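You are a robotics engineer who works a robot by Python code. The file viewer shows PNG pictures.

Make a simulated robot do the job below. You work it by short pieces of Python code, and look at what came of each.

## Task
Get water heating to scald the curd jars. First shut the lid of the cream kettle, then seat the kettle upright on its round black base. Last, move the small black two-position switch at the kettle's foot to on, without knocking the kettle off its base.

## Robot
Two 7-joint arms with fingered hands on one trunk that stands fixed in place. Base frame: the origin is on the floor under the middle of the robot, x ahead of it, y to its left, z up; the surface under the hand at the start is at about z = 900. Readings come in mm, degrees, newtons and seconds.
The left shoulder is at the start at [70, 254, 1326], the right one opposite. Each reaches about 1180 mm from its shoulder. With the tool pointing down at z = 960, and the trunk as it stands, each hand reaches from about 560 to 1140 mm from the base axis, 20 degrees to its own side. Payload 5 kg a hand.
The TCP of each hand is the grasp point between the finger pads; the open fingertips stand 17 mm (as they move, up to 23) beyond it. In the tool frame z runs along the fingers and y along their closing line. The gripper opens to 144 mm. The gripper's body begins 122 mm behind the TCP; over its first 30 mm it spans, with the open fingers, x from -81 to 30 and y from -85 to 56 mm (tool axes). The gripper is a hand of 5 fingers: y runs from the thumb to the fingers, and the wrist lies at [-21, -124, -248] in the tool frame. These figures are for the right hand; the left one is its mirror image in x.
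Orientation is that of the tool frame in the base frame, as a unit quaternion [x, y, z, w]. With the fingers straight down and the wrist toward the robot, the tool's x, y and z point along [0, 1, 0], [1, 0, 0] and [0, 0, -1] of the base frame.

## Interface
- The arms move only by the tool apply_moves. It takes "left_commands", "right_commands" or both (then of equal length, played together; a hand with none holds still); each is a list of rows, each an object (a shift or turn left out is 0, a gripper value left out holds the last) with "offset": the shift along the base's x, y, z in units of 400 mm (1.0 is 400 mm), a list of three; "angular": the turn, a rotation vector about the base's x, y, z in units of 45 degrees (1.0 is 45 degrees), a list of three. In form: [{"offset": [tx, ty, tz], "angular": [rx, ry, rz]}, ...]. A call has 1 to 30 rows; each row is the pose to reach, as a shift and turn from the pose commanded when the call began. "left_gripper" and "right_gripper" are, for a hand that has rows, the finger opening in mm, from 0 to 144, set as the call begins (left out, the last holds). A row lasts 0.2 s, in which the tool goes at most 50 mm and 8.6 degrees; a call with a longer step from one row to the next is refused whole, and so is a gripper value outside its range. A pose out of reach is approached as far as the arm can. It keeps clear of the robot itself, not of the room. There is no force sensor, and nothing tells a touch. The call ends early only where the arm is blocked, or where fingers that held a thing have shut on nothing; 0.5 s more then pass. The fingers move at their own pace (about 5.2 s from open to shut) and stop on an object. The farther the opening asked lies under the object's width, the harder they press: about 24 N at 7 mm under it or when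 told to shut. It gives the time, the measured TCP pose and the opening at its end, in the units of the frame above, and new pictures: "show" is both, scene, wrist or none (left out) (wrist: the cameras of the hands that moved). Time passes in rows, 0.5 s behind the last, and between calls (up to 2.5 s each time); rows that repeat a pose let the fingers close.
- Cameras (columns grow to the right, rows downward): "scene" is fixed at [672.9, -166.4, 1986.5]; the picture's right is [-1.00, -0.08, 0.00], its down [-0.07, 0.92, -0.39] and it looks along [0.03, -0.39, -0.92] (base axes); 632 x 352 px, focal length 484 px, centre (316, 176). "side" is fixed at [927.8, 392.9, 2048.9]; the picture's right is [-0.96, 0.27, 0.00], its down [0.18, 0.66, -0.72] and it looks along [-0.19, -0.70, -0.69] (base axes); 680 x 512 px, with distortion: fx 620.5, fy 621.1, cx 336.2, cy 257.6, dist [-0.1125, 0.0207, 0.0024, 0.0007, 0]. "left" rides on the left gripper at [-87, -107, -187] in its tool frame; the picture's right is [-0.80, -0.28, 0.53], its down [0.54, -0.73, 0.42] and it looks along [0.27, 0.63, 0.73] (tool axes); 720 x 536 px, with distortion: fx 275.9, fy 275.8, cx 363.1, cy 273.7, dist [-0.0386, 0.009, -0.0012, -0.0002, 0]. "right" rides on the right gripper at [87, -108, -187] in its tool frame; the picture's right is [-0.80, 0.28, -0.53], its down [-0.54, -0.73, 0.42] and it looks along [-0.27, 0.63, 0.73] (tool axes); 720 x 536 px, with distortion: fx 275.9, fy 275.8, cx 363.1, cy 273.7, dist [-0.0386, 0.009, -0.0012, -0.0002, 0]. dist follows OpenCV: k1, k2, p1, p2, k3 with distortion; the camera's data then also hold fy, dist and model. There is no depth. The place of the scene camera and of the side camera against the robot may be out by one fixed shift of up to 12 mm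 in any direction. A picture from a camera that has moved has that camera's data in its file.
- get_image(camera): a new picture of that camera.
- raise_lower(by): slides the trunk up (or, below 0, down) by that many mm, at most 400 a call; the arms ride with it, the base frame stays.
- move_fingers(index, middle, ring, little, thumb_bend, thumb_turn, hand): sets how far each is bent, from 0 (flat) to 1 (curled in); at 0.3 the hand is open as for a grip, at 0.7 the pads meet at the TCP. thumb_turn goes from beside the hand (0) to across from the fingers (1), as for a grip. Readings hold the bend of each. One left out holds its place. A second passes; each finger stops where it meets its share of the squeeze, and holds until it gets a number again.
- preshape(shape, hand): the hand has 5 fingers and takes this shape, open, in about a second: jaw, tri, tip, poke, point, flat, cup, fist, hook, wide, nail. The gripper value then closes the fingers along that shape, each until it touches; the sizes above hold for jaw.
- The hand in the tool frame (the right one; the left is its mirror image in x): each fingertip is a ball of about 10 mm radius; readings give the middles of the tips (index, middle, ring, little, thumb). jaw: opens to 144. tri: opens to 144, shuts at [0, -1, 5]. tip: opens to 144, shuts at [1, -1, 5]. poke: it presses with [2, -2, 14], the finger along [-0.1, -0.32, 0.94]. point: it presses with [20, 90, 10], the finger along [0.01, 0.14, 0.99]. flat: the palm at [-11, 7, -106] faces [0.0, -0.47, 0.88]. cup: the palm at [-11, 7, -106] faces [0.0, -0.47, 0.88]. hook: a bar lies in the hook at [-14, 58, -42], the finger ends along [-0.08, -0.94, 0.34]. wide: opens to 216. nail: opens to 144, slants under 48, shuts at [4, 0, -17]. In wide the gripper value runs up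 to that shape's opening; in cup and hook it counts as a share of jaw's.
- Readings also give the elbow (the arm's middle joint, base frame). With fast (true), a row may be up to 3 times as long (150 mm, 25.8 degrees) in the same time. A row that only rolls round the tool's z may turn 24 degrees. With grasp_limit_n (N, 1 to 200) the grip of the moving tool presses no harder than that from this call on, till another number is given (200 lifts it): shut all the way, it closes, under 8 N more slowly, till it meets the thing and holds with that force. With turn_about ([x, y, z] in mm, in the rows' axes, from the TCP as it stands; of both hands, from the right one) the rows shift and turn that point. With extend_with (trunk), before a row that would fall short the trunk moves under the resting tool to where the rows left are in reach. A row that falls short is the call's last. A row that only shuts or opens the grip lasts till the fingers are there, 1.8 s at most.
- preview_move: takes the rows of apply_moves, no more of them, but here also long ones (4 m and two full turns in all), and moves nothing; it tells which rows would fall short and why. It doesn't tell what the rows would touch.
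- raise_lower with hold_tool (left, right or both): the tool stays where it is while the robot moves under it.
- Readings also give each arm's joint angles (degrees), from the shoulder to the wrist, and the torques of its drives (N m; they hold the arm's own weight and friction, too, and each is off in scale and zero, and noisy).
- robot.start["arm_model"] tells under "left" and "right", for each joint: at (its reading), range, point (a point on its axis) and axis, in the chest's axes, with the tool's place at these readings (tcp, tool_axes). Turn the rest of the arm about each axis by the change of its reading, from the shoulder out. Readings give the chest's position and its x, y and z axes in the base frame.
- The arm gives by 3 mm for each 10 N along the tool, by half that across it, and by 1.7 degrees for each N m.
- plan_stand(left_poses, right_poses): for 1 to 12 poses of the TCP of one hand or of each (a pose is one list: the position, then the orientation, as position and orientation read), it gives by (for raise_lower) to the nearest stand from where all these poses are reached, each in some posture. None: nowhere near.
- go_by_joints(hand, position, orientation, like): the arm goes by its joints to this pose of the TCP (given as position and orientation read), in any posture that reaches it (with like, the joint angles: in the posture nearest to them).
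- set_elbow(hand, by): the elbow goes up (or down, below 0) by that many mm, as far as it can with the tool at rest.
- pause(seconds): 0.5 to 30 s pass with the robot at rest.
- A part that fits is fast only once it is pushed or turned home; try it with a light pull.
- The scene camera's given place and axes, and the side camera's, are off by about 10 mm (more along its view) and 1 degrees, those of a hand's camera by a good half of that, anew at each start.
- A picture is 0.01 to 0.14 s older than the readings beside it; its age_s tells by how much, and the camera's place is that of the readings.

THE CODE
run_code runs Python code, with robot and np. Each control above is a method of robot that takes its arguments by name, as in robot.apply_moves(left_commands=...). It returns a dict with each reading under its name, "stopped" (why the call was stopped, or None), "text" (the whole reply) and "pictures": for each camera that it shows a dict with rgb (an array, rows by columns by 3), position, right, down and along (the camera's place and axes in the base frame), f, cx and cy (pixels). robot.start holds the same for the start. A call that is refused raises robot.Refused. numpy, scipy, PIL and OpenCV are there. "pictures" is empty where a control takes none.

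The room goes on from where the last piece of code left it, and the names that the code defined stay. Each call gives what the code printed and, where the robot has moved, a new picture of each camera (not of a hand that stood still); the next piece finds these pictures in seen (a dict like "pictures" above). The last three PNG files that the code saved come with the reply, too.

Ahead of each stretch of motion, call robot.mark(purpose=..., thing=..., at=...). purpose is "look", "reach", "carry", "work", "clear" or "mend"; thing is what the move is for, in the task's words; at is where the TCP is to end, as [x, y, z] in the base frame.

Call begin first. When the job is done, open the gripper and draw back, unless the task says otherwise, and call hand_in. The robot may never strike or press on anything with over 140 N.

Request:
begin()

```text
The code runs in /workdir/runs/start0.
clock: 0.0
left_position: [680.8, -81.8, 1349.3]
left_orientation: [0.707, 0.707, 0.0, -0.002]
left_gripper_width: 143.6
left_shape: jaw
left_bend: [0.3, 0.3, 0.3, 0.3, 0.3, 0.97]
left_fingertips: [[-8.7, 81.0, 5.3], [15.9, 82.0, 6.6], [39.3, 83.5, 0.0], [61.0, 79.3, -25.9], [0.3, -82.7, 2.0]]
left_joint angles: [93.8, 11.0, -58.6, 99.8, 58.3, -115.6, 72.2]
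left_joint torques: [43.78, 3.88, 23.23, 0.42, -3.38, 0.82, 0.05]
left_elbow: [532.8, 313.2, 1376.6]
right_position: [496.5, -681.4, 1361.0]
right_orientation: [0.708, 0.706, 0.0, -0.001]
right_gripper_width: 143.6
right_shape: jaw
right_bend: [0.3, 0.3, 0.3, 0.3, 0.3, 0.97]
right_fingertips: [[9.0, 81.1, 4.5], [-16.0, 82.0, 5.2], [-39.7, 83.1, -0.4], [-60.9, 80.3, -25.1], [0.5, -82.8, 3.3]]
right_joint angles: [47.7, 115.1, -27.2, 104.8, 111.1, -69.9, 2.7]
right_joint torques: [9.73, 26.15, 20.42, -7.29, -0.23, 2.35, 0.06]
right_elbow: [-45.9, -684.3, 1473.8]
trunk travel left (down, up): [-423.0, 517.0]
chest position: [5.5, -4.0, 1325.9]
chest axes: [[1.0, -0.0002, -0.0042], [0.0002, 1.0, 0.0031], [0.0042, -0.0031, 1.0]]
at 0 s; pictures: scene, right, left, side
```

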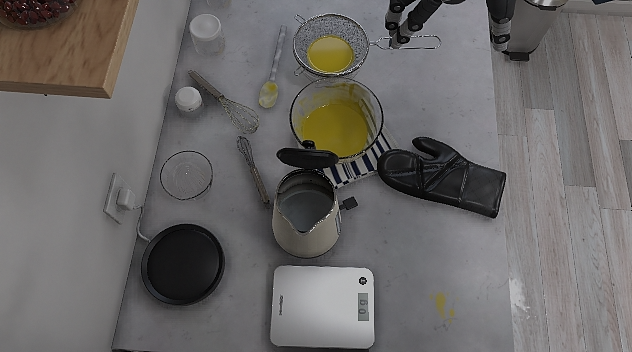

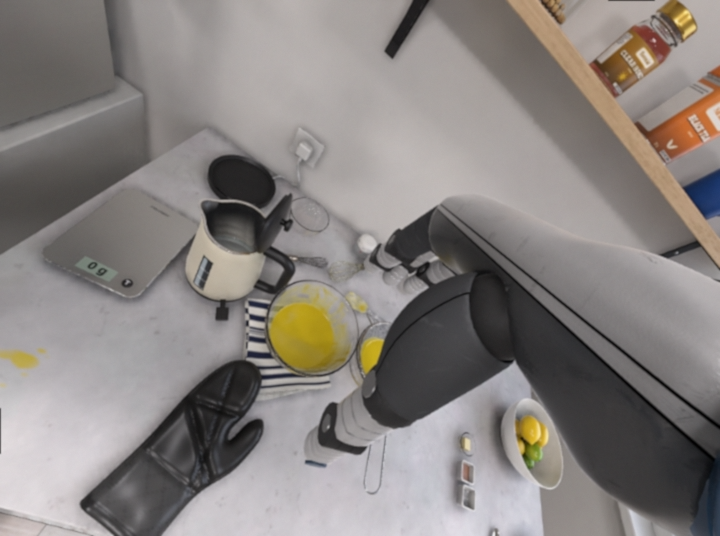

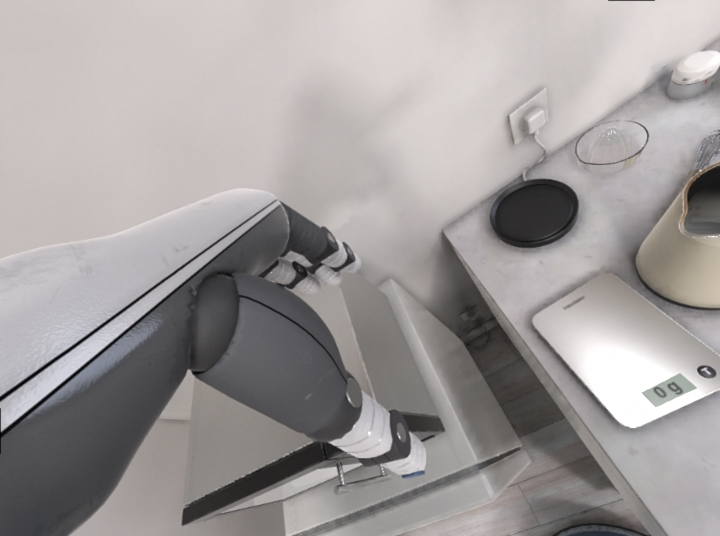

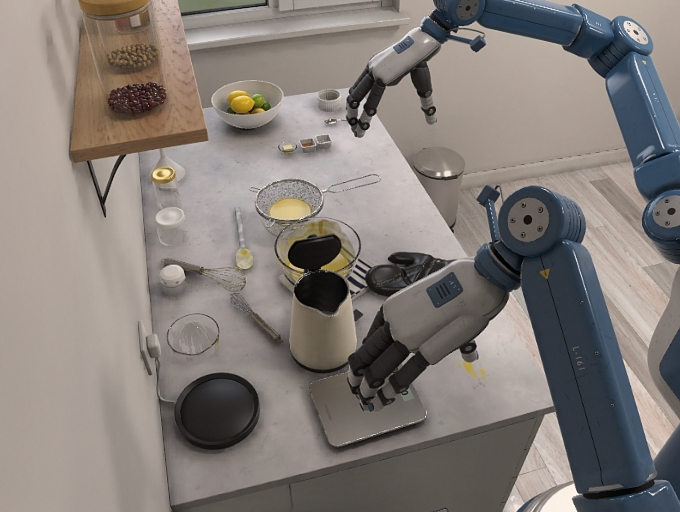

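```python
import cv2, json
from PIL import Image
print(robot.start.keys())
P=robot.start['pictures']
for k,v in P.items():
    print(k,{a:(b if a!='rgb' else b.shape) for a,b in v.items()})
print(robot.start['arm_model'])
def crop(pic,box,s,name):
    im=Image.fromarray(pic['rgb']).crop(box)
    im=im.resize((im.width*s,im.height*s),Image.BICUBIC); im.save(name)
crop(P['scene'],(250,120,390,280),6,'a.png')
crop(P['side'],(260,210,390,390),6,'b.png')
crop(P['right'],(165,140,335,340),5,'c.png')
```

```text
dict_keys(['stopped', 'text', 'clock', 'left_position', 'left_orientation', 'left_gripper_width', 'left_shape', 'left_bend', 'left_fingertips', 'left_joint angles', 'left_joint torques', 'left_elbow', 'right_position', 'right_orientation', 'right_gripper_width', 'right_shape', 'right_bend', 'right_fingertips', 'right_joint angles', 'right_joint torques', 'right_elbow', 'trunk travel left (down, up)', 'chest position', 'chest axes', 'pictures', 'arm_model'])
scene {'position': array([ 672.9, -166.4, 1986.5]), 'right': array([-0.9969, -0.0786,  0.    ]), 'down': array([-0.0724,  0.9174, -0.3914]), 'along': array([ 0.0308, -0.3901, -0.9202]), 'f': 483.6, 'cx': 316.0, 'cy': 176.0, 'age_s': 0.018, 'rgb': (352, 632, 3)}
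right {'position': array([ 387.7, -593.9, 1547.1]), 'right': array([ 0.2845, -0.7969,  0.533 ]), 'down': array([-0.7274, -0.5416, -0.4214]), 'along': array([ 0.6244, -0.2678, -0.7337]), 'f': 275.9, 'cx': 363.1, 'cy': 273.7, 'fy': 275.8, 'dist': array([-0.0386,  0.009 , -0.0012, -0.0002,  0.    ]), 'model': 'radial', 'age_s': 0.033, 'rgb': (536, 720, 3)}
left {'position': array([ 573.3, -169.2, 1538.6]), 'right': array([-0.2848, -0.7962, -0.5338]), 'down': array([-0.7255,  0.543 , -0.4227]), 'along': array([ 0.6264,  0.2669, -0.7324]), 'f': 275.9, 'cx': 363.1, 'cy': 273.7, 'fy': 275.8, 'dist': array([-0.0386,  0.009 , -0.0012, -0.0002,  0.    ]), 'model': 'radial', 'age_s': 0.038, 'rgb': (536, 720, 3)}
side {'position': array([ 927.8,  392.9, 2048.9]), 'right': array([-0.9633,  0.2683,  0.    ]), 'down': array([ 0.1849,  0.6637, -0.7248]), 'along': array([-0.1945, -0.6982, -0.689 ]), 'f': 620.5, 'cx': 336.2, 'cy': 257.6, 'fy': 621.1, 'dist': array([-0.1125,  0.0207,  0.0024,  0.0007,  0.    ]), 'model': 'radial', 'age_s': 0.039, 'rgb': (512, 680, 3)}
{'left': {'at': [93.78, 10.96, -58.57, 99.75, 58.3, -115.55, 72.16], 'range': [[-66.0, 170.0], [-23.0, 147.0], [-147.0, 147.0], [2.0, 144.0], [-164.0, 164.0], [-115.0, 115.0], [-172.0, 172.0]], 'point': [[64.4, 175.7, 0.2], [64.4, 257.8, -0.1], [201.9, 284.5, 9.5], [527.2, 317.4, 50.6], [556.0, 200.7, 127.3], [543.5, -50.9, 278.6], [576.9, -51.1, 234.9]], 'axis': [[0.0, -1.0, 0.0031], [-0.0701, 0.003, 0.9975], [-0.9794, -0.1903, -0.0682], [0.1586, -0.5145, -0.8427], [0.0424, 0.8563, -0.5148], [-0.7559, -0.3094, -0.577], [-0.6077, 0.0038, 0.7942]], 'slides': [False, False, False, False, False, False, False], 'tcp': [669.6, -73.4, 31.4], 'tool_axes': [[-0.0002, 1.0, -0.0049], [1.0, 0.0002, 0.0074], [0.0074, -0.0049, -1.0]]}, 'right':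 {'at': [47.67, 115.1, -27.18, 104.85, 111.09, -69.91, 2.74], 'range': [[-66.0, 170.0], [-23.0, 147.0], [-147.0, 147.0], [2.0, 144.0], [-164.0, 164.0], [-115.0, 115.0], [-172.0, 172.0]], 'point': [[64.4, -167.6, 1.2], [64.4, -249.7, 1.5], [20.2, -376.7, 41.8], [-51.2, -679.8, 149.3], [78.1, -706.0, 203.6], [358.3, -692.6, 290.9], [391.7, -692.9, 247.2]], 'axis': [[0.0, -1.0, 0.0031], [-0.6702, -0.0023, -0.7422], [-0.3148, -0.9047, 0.287], [-0.2917, 0.38, 0.8778], [0.9537, 0.0457, 0.2972], [0.037, -0.9987, 0.0347], [0.6078, -0.005, -0.7941]], 'slides': [False, False, False, False, False, False, False], 'tcp': [484.5, -672.8, 43.5], 'tool_axes': [[0.001, 1.0, -0.0056], [1.0, -0.0009, 0.0075], [0.0075, -0.0056, -1.0]]}}
at 0 s; pictures: a.png, b.png, c.png
```

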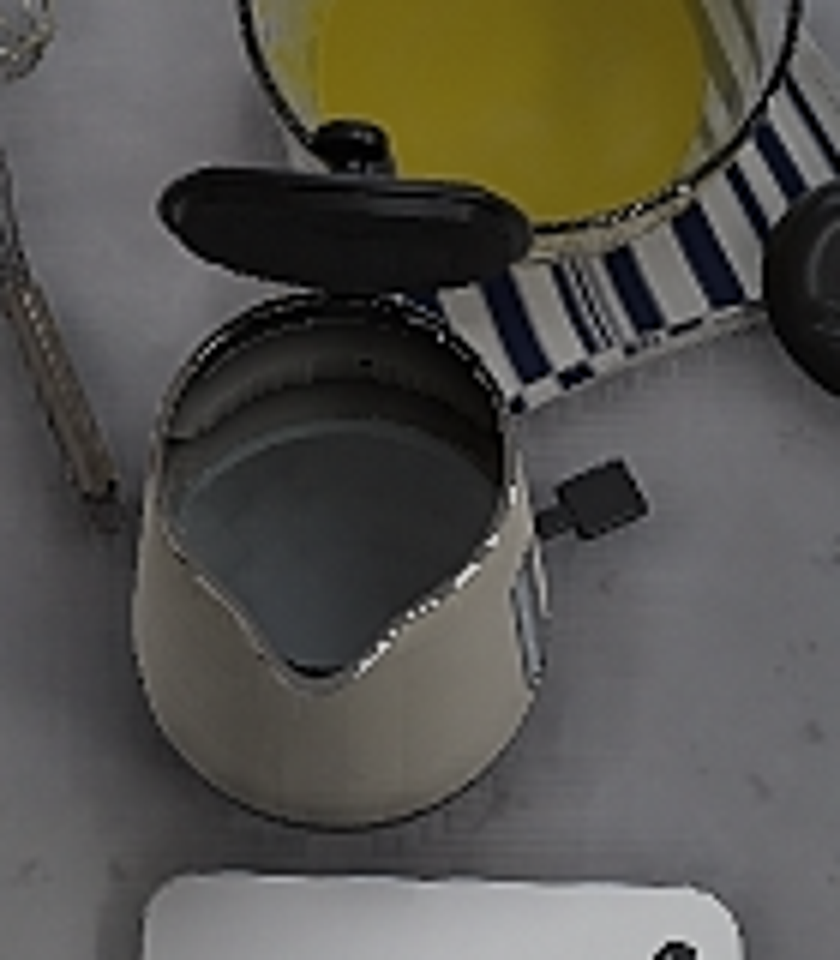

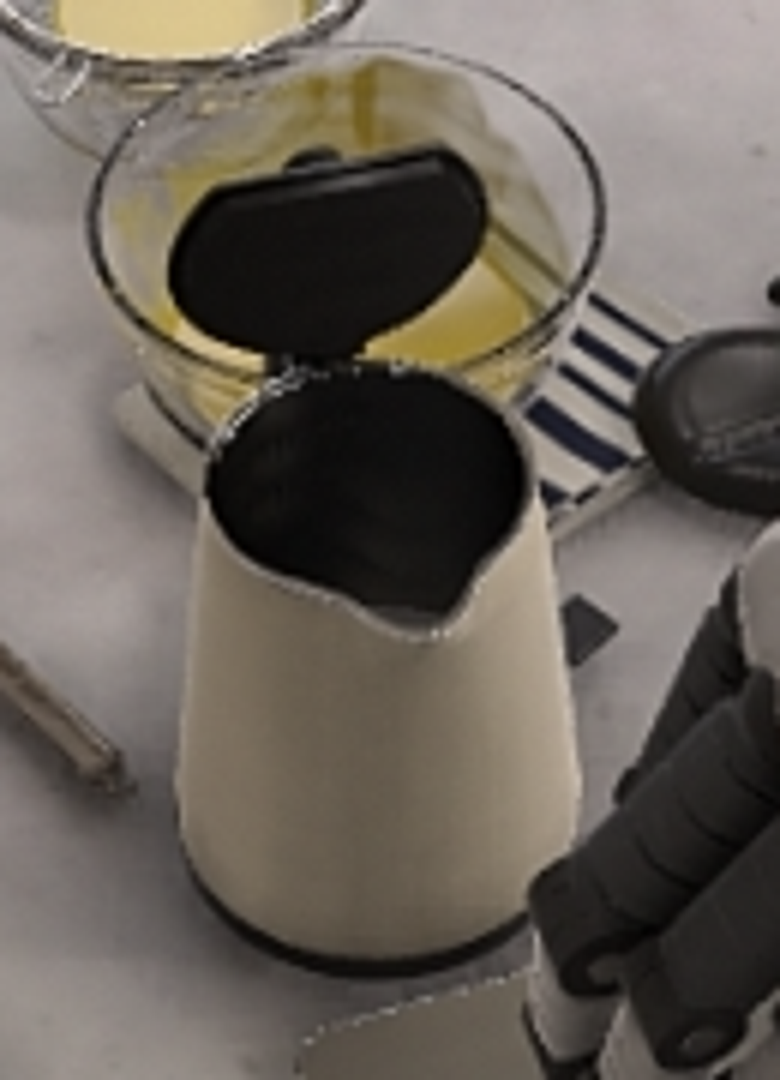

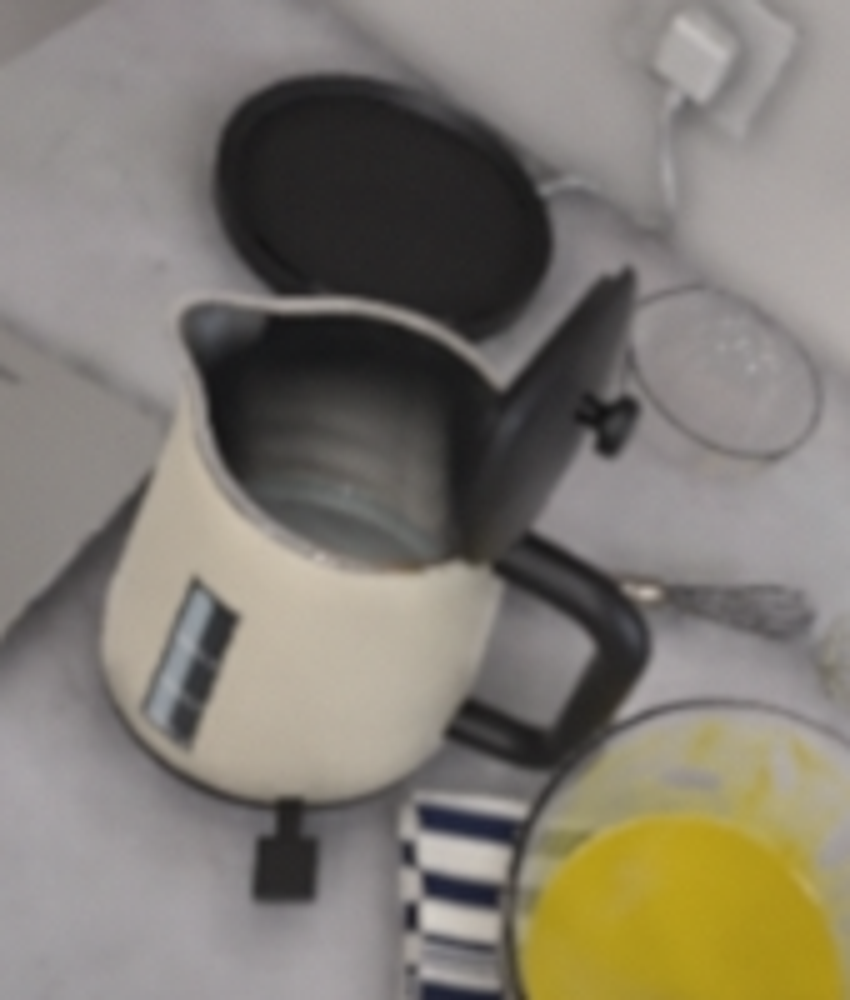

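```python
from scipy.spatial.transform import Rotation as Rot
from scipy.optimize import least_squares
def KD(p):
    K=np.array([[p['f'],0,p['cx']],[0,p.get('fy',p['f']),p['cy']],[0,0,1.]])
    return K,np.array(p.get('dist',np.zeros(5)),float)
def ray(p,u,v):
    K,D=KD(p)
    x,y=cv2.undistortPoints(np.array([[[u,v]]],float),K,D)[0,0]
    d=np.array(p['right'])*x+np.array(p['down'])*y+np.array(p['along'])
    return np.array(p['position'],float),d/np.linalg.norm(d)
def proj(p,X):
    X=np.atleast_2d(np.array(X,float))-p['position']
    C=np.stack([X@p['right'],X@p['down'],X@p['along']],1)
    K,D=KD(p)
    return cv2.projectPoints(C,np.zeros(3),np.zeros(3),K,D)[0][:,0]
def onz(p,u,v,z):
    o,d=ray(p,u,v); return o+d*(z-o[2])/d[2]
def tri(*obs):
    A=np.zeros((3,3));b=np.zeros(3)
    R=[ray(*o) for o in obs]
    for o,d in R:
        M=np.eye(3)-np.outer(d,d);A+=M;b+=M@o
    X=np.linalg.solve(A,b)
    return X.round(1),[round(float(np.linalg.norm(np.cross(X-o,d))),1) for o,d in R]
np.set_printoptions(suppress=True,precision=2,linewidth=150)
S,Sd,Rr,Ll=P['scene'],P['side'],P['right'],P['left']
sc=lambda x,y:(S,250+x/6-.5,120+y/6-.5)
sd=lambda x,y:(Sd,260+x/6-.5,210+y/6-.5)
rr=lambda x,y:(Rr,165+x/5-.5,140+y/5-.5)
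print('spout',tri(sc(318,688),sd(432,635),rr(185,310)))
print('switch',tri(sc(603,498),rr(286,868)), tri(sc(603,498),sd(585,630),rr(286,868)))
print('knob',tri(sc(348,140),sd(315,160),rr(618,425)))
print('base',tri((S,183,263),(Sd,217,410),(Rr,241.5,181),(Ll,534,212)))
print('scale T',tri((S,362,281),(Rr,127.5,282.5),(Ll,706.5,371.5)))
crop(S,(125,205,245,320),7,'a.png')
crop(Sd,(160,355,280,465),7,'b.png')
crop(Ll,(470,130,720,330),4,'c.png')
```

```text
spout (array([ 713.3, -422.9, 1082.2]), [6.8, 2.7, 4.5])
switch (array([ 617.7, -558.7,  901.8]), [7.5, 7.5]) (array([ 614.8, -557.3,  907.7]), [9.7, 4.1, 5.8])
knob (array([ 714.3, -575.7, 1168. ]), [8.3, 3.2, 6.8])
base (array([ 980.1, -389.8,  897.9]), [13.1, 5.3, 11.3, 14.9])
scale T (array([ 575.3, -382.8,  917.3]), [13.7, 5.8, 10.8])
at 0 s; pictures: a.png, b.png, c.png
```

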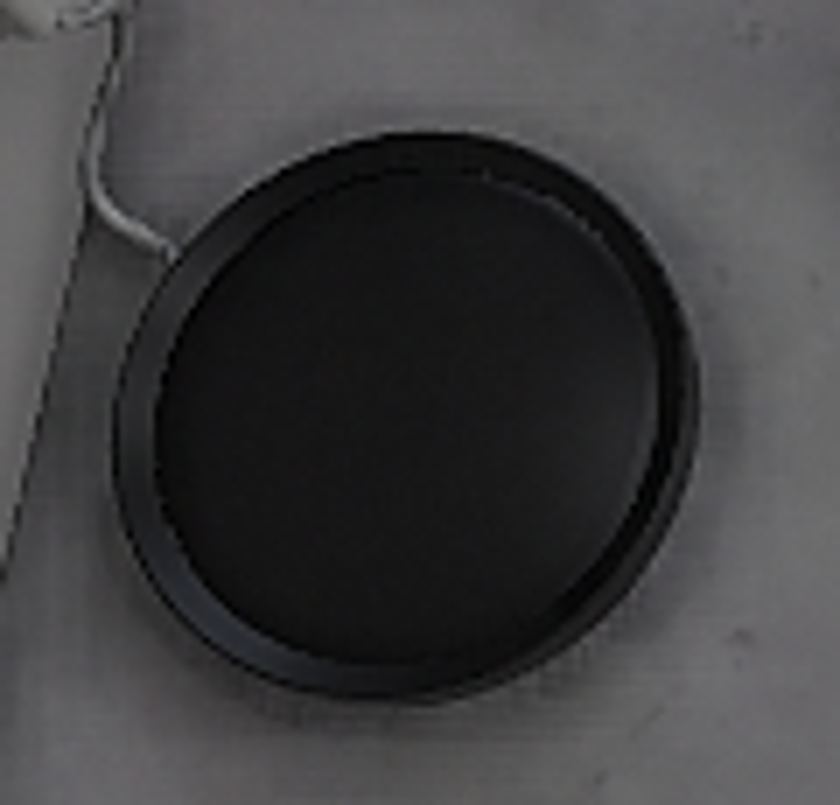

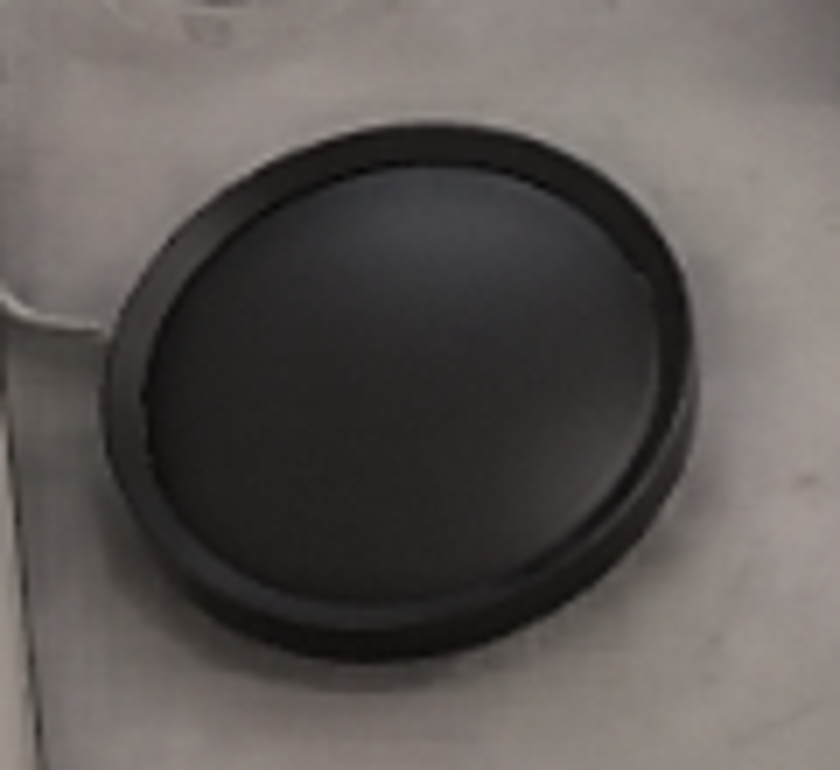

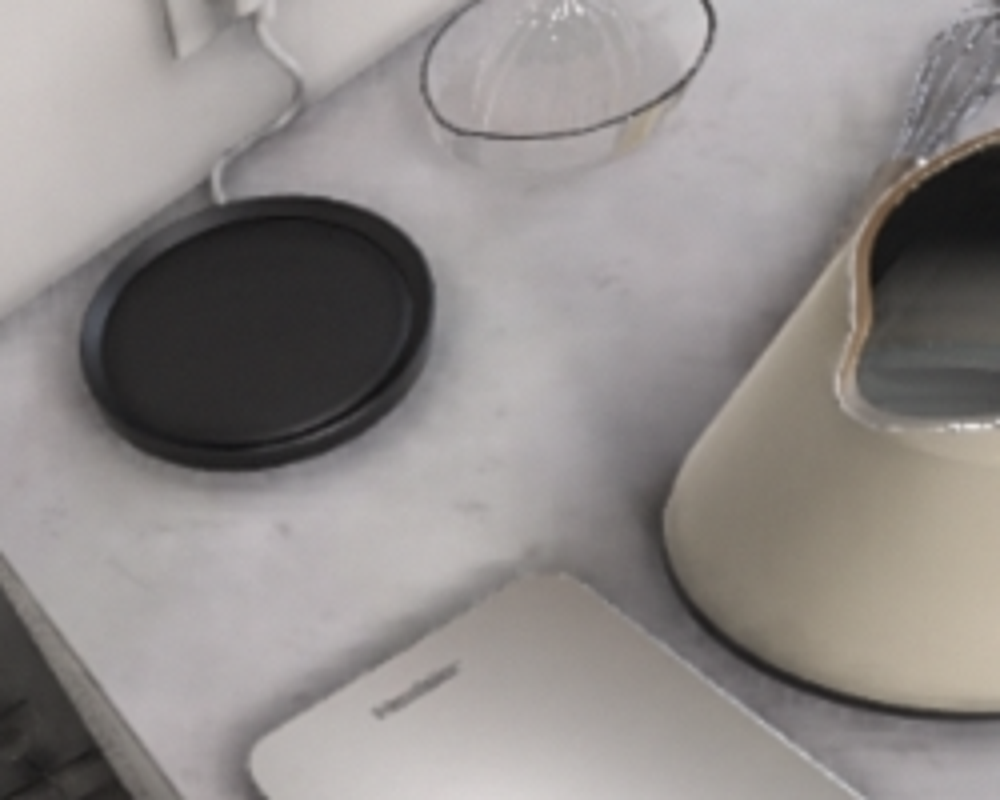

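```python
from PIL import ImageDraw
def grab(cam,n=4):
    ps=[robot.get_image(camera=cam)['pictures'][cam] for _ in range(n)]
    p=dict(ps[-1]); p['rgb']=np.mean([q['rgb'].astype(float) for q in ps],0).round().astype(np.uint8); return p
S,Sd,Rr,Ll=[grab(c) for c in ['scene','side','right','left']]
def view(pic,box,s,name,gamma=1.0,step=10,pts=None,lines=None):
    a=pic['rgb'].astype(float)/255
    a=(a**gamma*255).astype(np.uint8)
    im=Image.fromarray(a).crop(box)
    im=im.resize((int(im.width*s),int(im.height*s)),Image.BICUBIC)
    d=ImageDraw.Draw(im)
    T=lambda u,v:((u+.5-box[0])*s,(v+.5-box[1])*s)
    for u in range(-(-box[0]//step)*step,box[2],step):
        x=T(u,0)[0]; d.line([x,0,x,6],fill=(255,0,0)); d.text((x-8,7),str(u),fill=(255,0,0))
        for v in range(-(-box[1]//step)*step,box[3],step):
            y=T(0,v)[1]; d.point([x,y],fill=(0,255,255)); d.point([x+1,y],fill=(255,0,0))
    for v in range(-(-box[1]//step)*step,box[3],step):
        y=T(0,v)[1]; d.line([0,y,6,y],fill=(255,0,0)); d.text((8,y-5),str(v),fill=(255,0,0))
    if pts is not None:
        for u,v in proj(pic,pts):
            x,y=T(u,v); d.ellipse([x-2,y-2,x+2,y+2],outline=(0,255,0))
    if lines is not None:
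        for L in lines:
            d.line([T(u,v) for u,v in proj(pic,L)],fill=(0,255,0))
    im.save(name)
view(S,(90,0,530,352),3.2,'a.png',0.7,20)
view(Sd,(130,60,560,512),3,'b.png',0.8,20)
view(Rr,(0,110,420,536),3.2,'c.png',0.9,20)
```

```text
at 0 s; pictures: a.png, b.png, c.png
```

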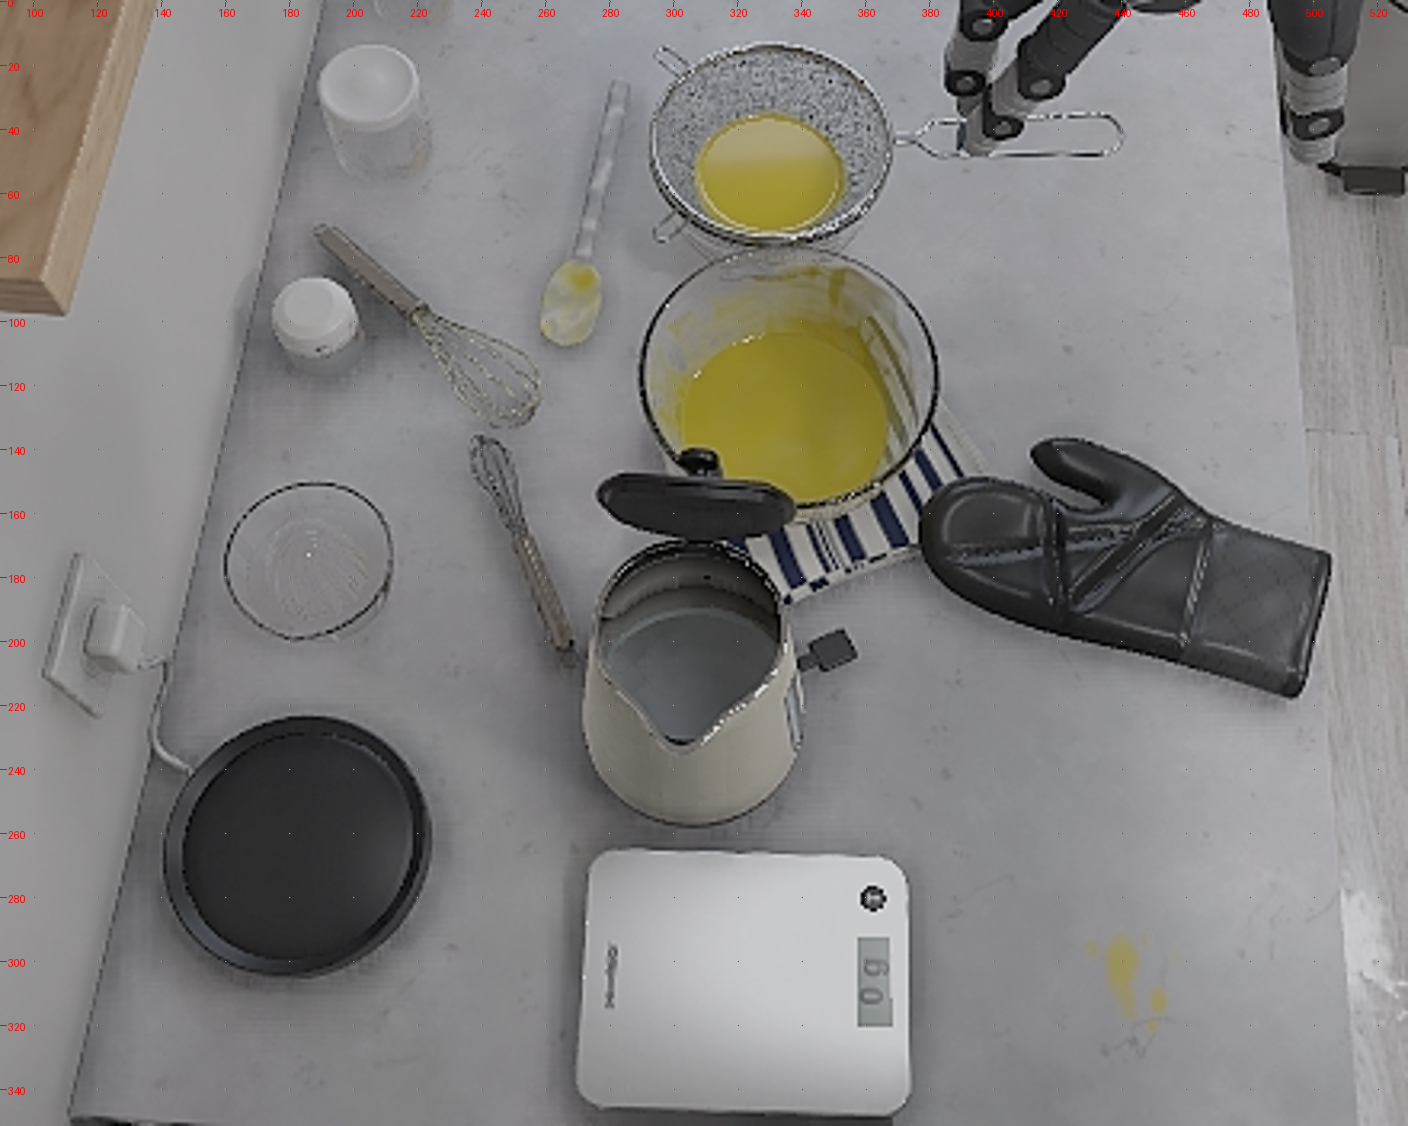

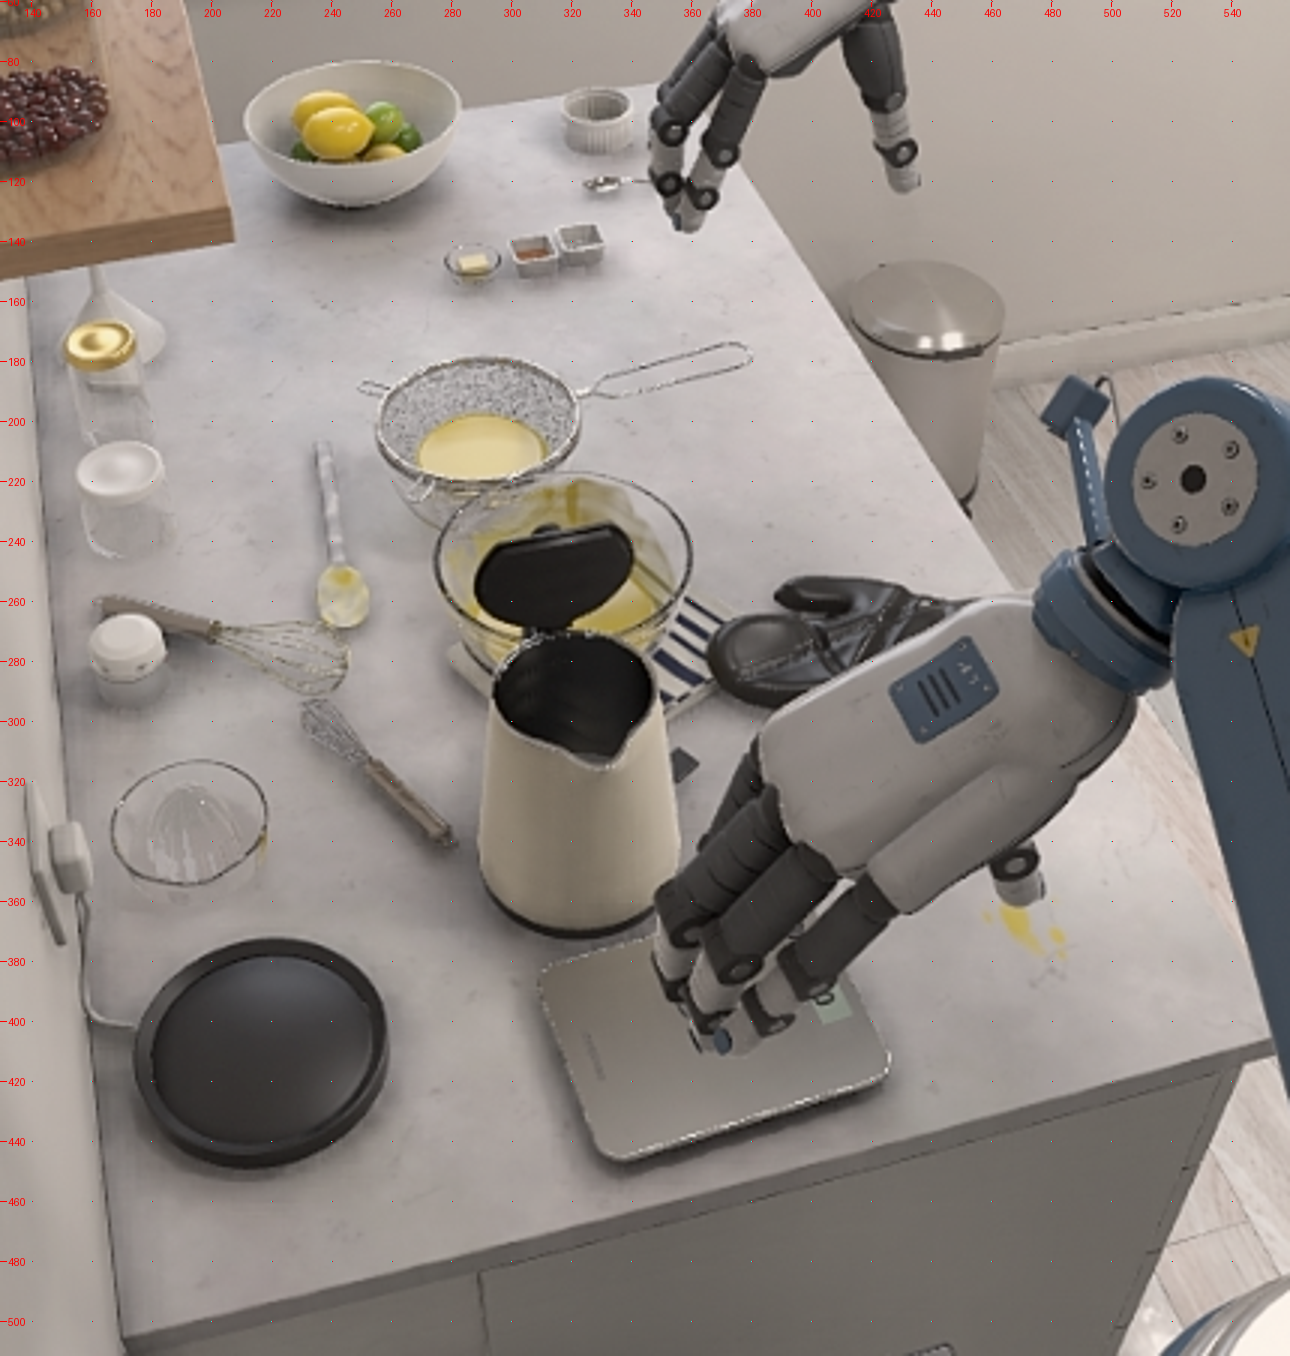

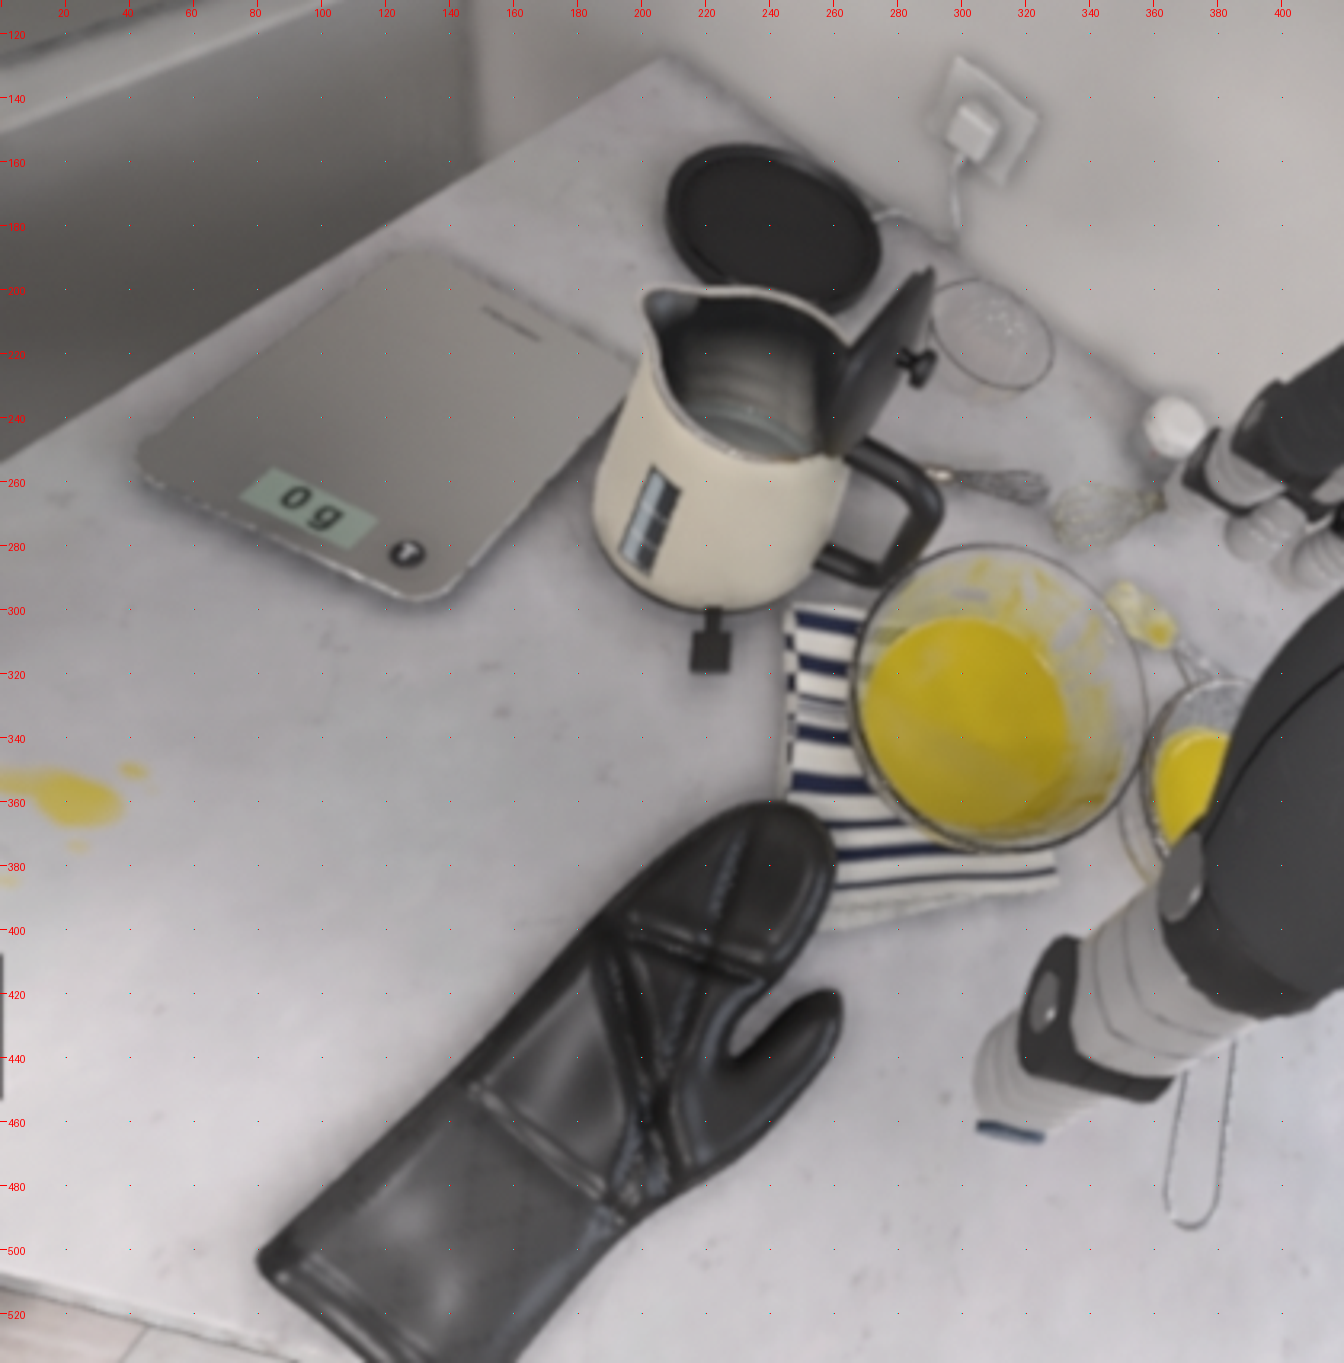

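```python
view(Ll,(420,40,720,450),3.2,'a.png',0.9,20)
view(Rr,(400,0,720,536),2.5,'b.png',0.9,20)
view(Rr,(180,180,310,330),8,'c.png',0.7,10)
```

```text
at 0 s; pictures: a.png, b.png, c.png
```

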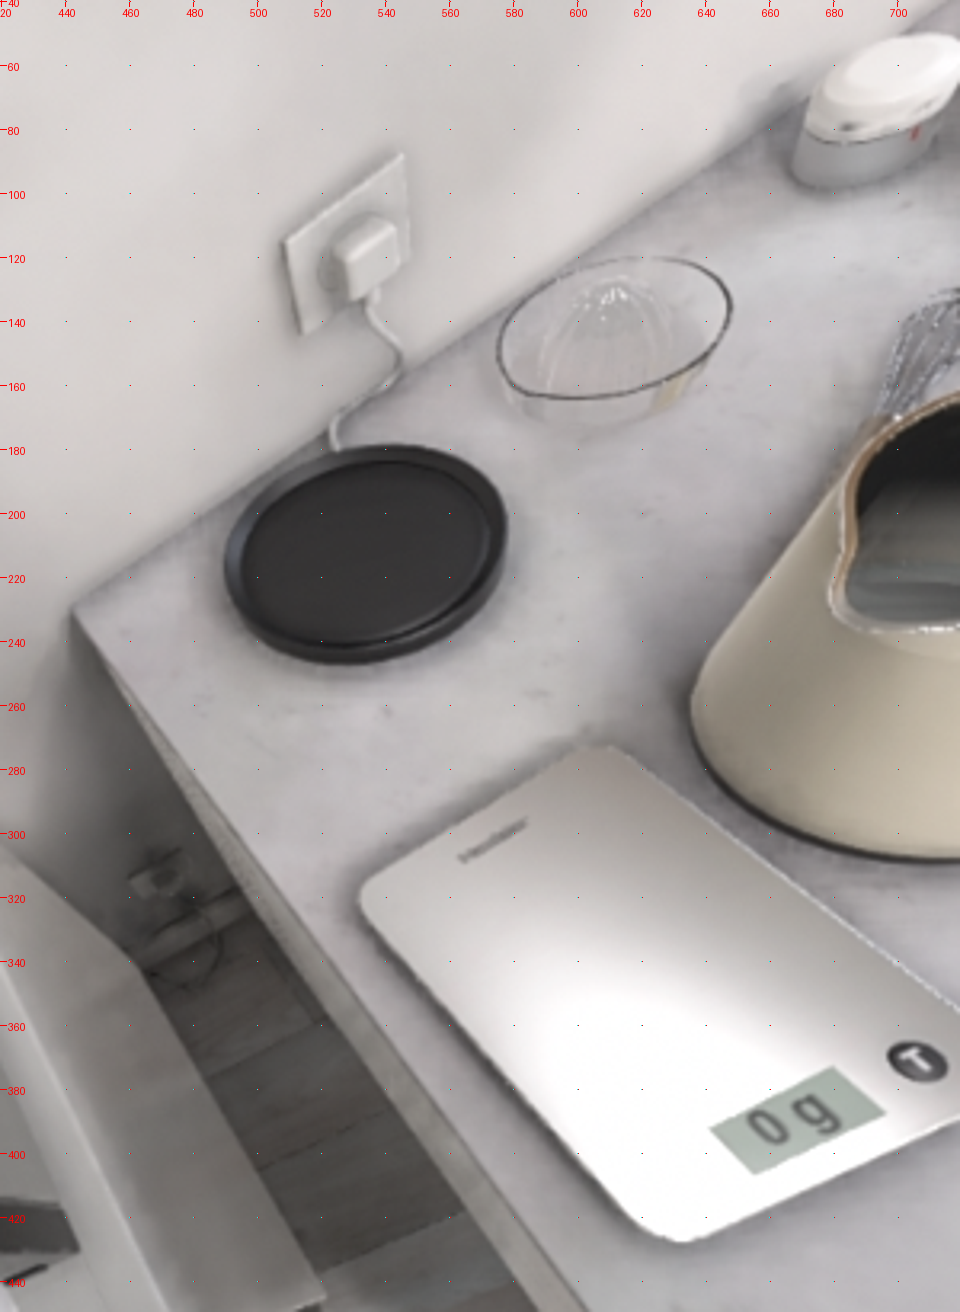

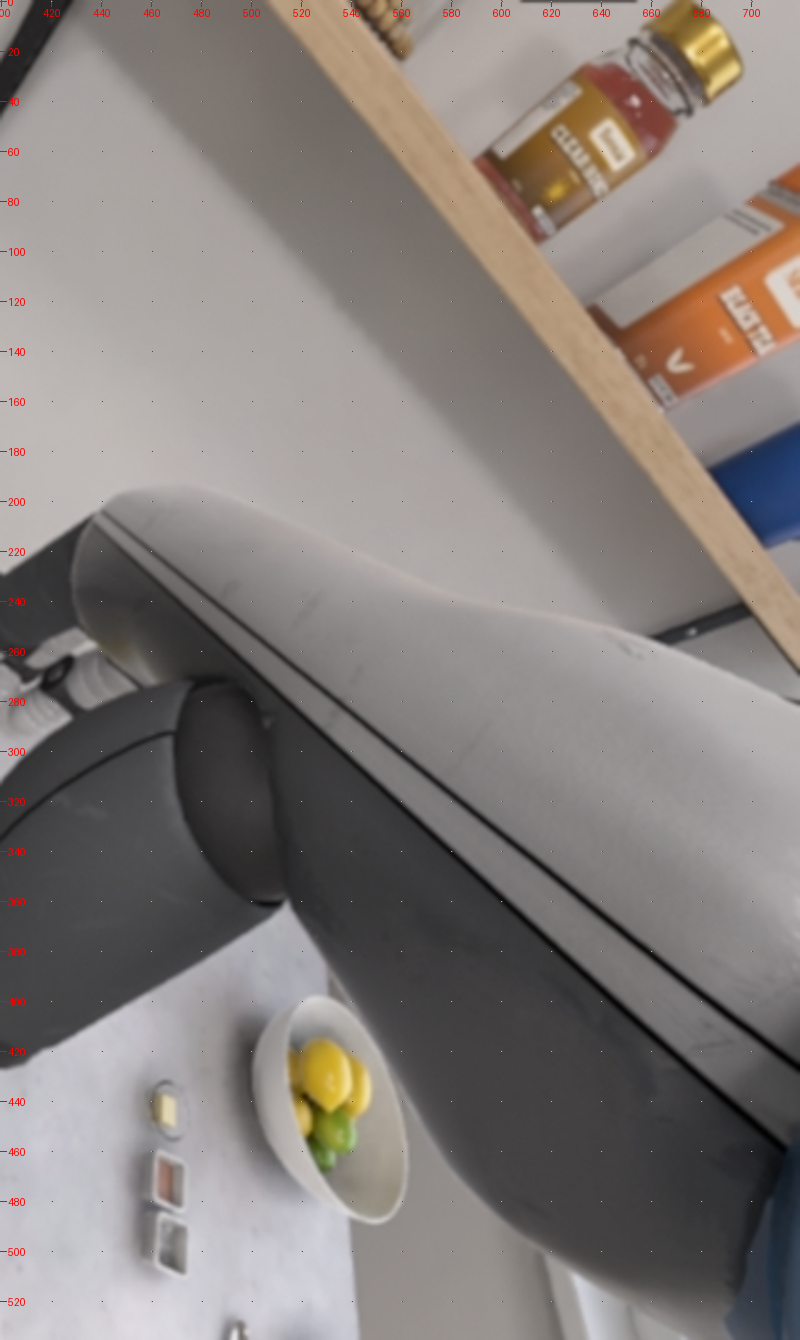

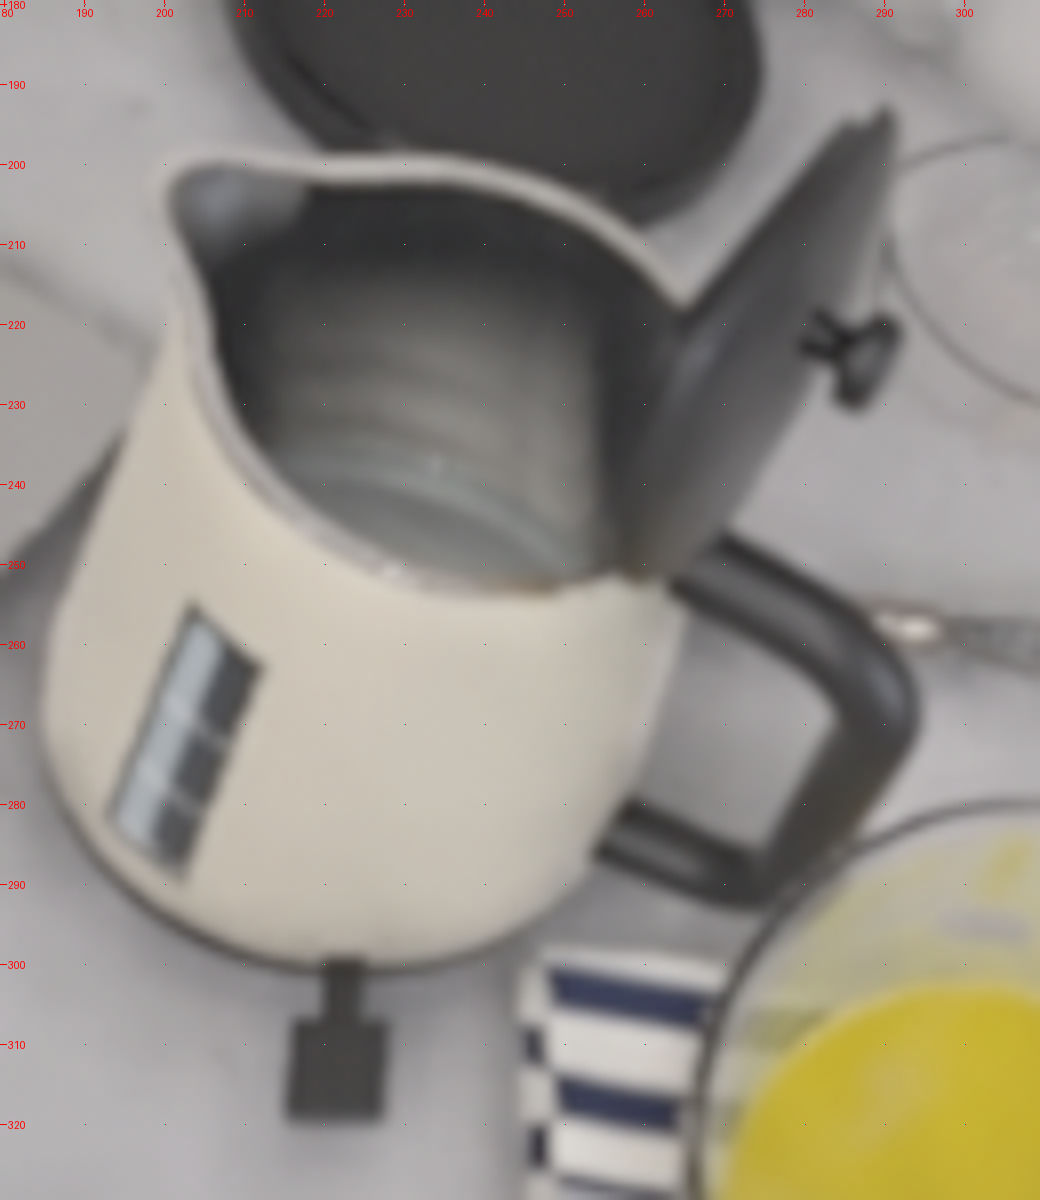

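```python
fS=lambda x,y:('S',90+x/3.2-.5,y/3.2-.5)
fD=lambda x,y:('D',130+x/3-.5,60+y/3-.5)
fR=lambda x,y:('R',x/3.2-.5,110+y/3.2-.5)
fR2=lambda x,y:('R',400+x/2.5-.5,y/2.5-.5)
fL=lambda x,y:('L',420+x/3.2-.5,40+y/3.2-.5)
F={'T':[fS(873,898),fR(407,553),fL(917,1061)],
'd1':[fS(858,938),fR(379,516),fL(834,1066)],
'd2':[fS(889,938),fR(349,550),fL(887,1111)],
'd3':[fS(892,1026),fR(239,496),fL(755,1175),fD(853,1016)],
'd4':[fS(858,1026),fR(272,467),fL(709,1128),fD(825,1024)],
'logo':[fS(611,976),fD(594,1058),fR(512,324),fL(492,840)],
'corner':[fS(70,1115),fD(124,1338),fR(664,56),fL(73,611)],
'so1':[fS(77,553),fL(403,153),fR(1038,118)],
'so2':[fS(44,676),fL(284,241),fR(958,57)],
'st1':[fS(1091,949),fD(987,917),fR(133,770)],
'st2':[fS(1158,1000),fD(1057,935)],
'strain':[fS(1123,134),fD(752,354),fR(1190,1227)],
'spoon':[fS(582,278),fD(344,577),fR(1160,632)],
'timer':[fS(314,308),fD(127,638),fR(1176,424),fL(900,62)],
'butter':[fD(473,263),fR2(166,1110)],
'sp1':[fD(533,249),fR2(170,1181)],'sp2':[fD(581,238),fR2(172,1243)],
'sw':[fS(832,650),fR(710,652)],
'juicer':[fS(309,561),fD(190,822),fR(992,334),fL(615,327)],
'thumb':[fS(1310,146),fD(905,178)],
'shelf':[fS(68,316),fD(234,241)],
}
cams0={'S':S,'D':Sd,'R':Rr,'L':Ll}
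def corr(p,c):
    q=dict(p); M=np.stack([p['right'],p['down'],p['along']],1)
    U,_,Vt=np.linalg.svd(M); M=U@Vt
    q['position']=np.array(p['position'])+M@c[:3]
    M=M@Rot.from_rotvec(np.radians(c[3:])).as_matrix()
    q['right'],q['down'],q['along']=M.T; return q
st=robot.start
thumb=np.array(st['right_position'])+Rot.from_quat(st['right_orientation']).apply(st['right_fingertips'][4])
names=list(F)
X0=np.array([tri(*[(cams0[c],u,v) for c,u,v in F[n]])[0] for n in names])
def res(x,verbose=False):
    C=x[:24].reshape(4,6);X=x[24:].reshape(-1,3)
    cs={k:corr(cams0[k],C[i]) for i,k in enumerate('SDRL')}
    r=[]
    for n,Xi in zip(names,X):
        e=[proj(cs[c],Xi)[0]-(u,v) for c,u,v in F[n]]
        if verbose: print(n,Xi.round(1),np.round(np.linalg.norm(e,axis=1),1))
        r+=list(np.ravel(e)/0.6)
        if n in('corner','st1','st2'): r.append((Xi[2]-900)/2.5)
        if n=='thumb': r+=list((Xi-thumb)/3)
    for i in range(4):
        r+=list(C[i,:3]/([9,9,12] if i<2 else 3.5))+list(C[i,3:]/(0.7 if i<2 else 0.4))
    return np.array(r)
sol=least_squares(res,np.r_[np.zeros(24),X0.ravel()],loss='soft_l1')
res(sol.x,True);CC=sol.x[:24].reshape(4,6);print(CC,thumb)
Sc,Dc,Rc,Lc=[corr(cams0[k],CC[i]) for i,k in enumerate('SDRL')]
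```

```text
T [ 576.3 -377.7  918.4] [0.4 0.1 0.2]
d1 [ 586.2 -351.5  920. ] [0.7 0.8 0.1]
d2 [ 563.3 -353.8  915.9] [0.5 0.3 0.4]
d3 [ 559.7 -294.3  917.9] [0.4 0.2 0.2 0.3]
d4 [ 582.5 -292.8  918.9] [0.2 0.1 0.1 0.2]
logo [ 749.5 -311.3  916.9] [0.4 0.4 0.3 0.5]
corner [1094.  -195.8  898.7] [0.5 0.3 1.1 0.7]
so1 [1096.8 -517.7 1089.8] [0.3 0.7 0.3]
so2 [1097.9 -436.1 1088.5] [0.1 0.1 0.1]
st1 [ 423.2 -359.7  900.8] [0.1 0.4 0.2]
st2 [ 378.5 -329.7  900.4] [0.2 0.3]
strain [ 414.1 -975.9  997.8] [0.  0.4 0.2]
spoon [ 835.6 -865.1  907.8] [0.3 0.2 0.2]
timer [1030.4 -786.7  957. ] [0.4 0.5 0.7 1.1]
butter [  616.4 -1324.9   915.6] [0.3 0.3]
sp1 [  546.  -1335.4   916.1] [0. 0.]
sp2 [  489.4 -1340.7   917.8] [0.1 0. ]
sw [ 613.4 -554.5  920.6] [0.4 0.4]
juicer [1000.7 -588.3  935.3] [0.8 0.1 0.3 0.7]
thumb [ 414.6 -680.2 1358.6] [0.3 0.4]
shelf [ 900.4 -419.2 1548.5] [0.  0.1]
[[ 4.11  2.06  4.46 -0.06  0.34 -0.37]
 [ 2.11  0.54 -4.09  0.33 -0.01 -0.06]
 [ 0.59  1.46 -4.31  0.76  0.43  0.15]
 [ 1.3  -0.91  5.75 -0.13 -0.93  0.4 ]] [ 413.7  -680.66 1357.82]
at 0 s; pictures: none, as the robot has not moved
```

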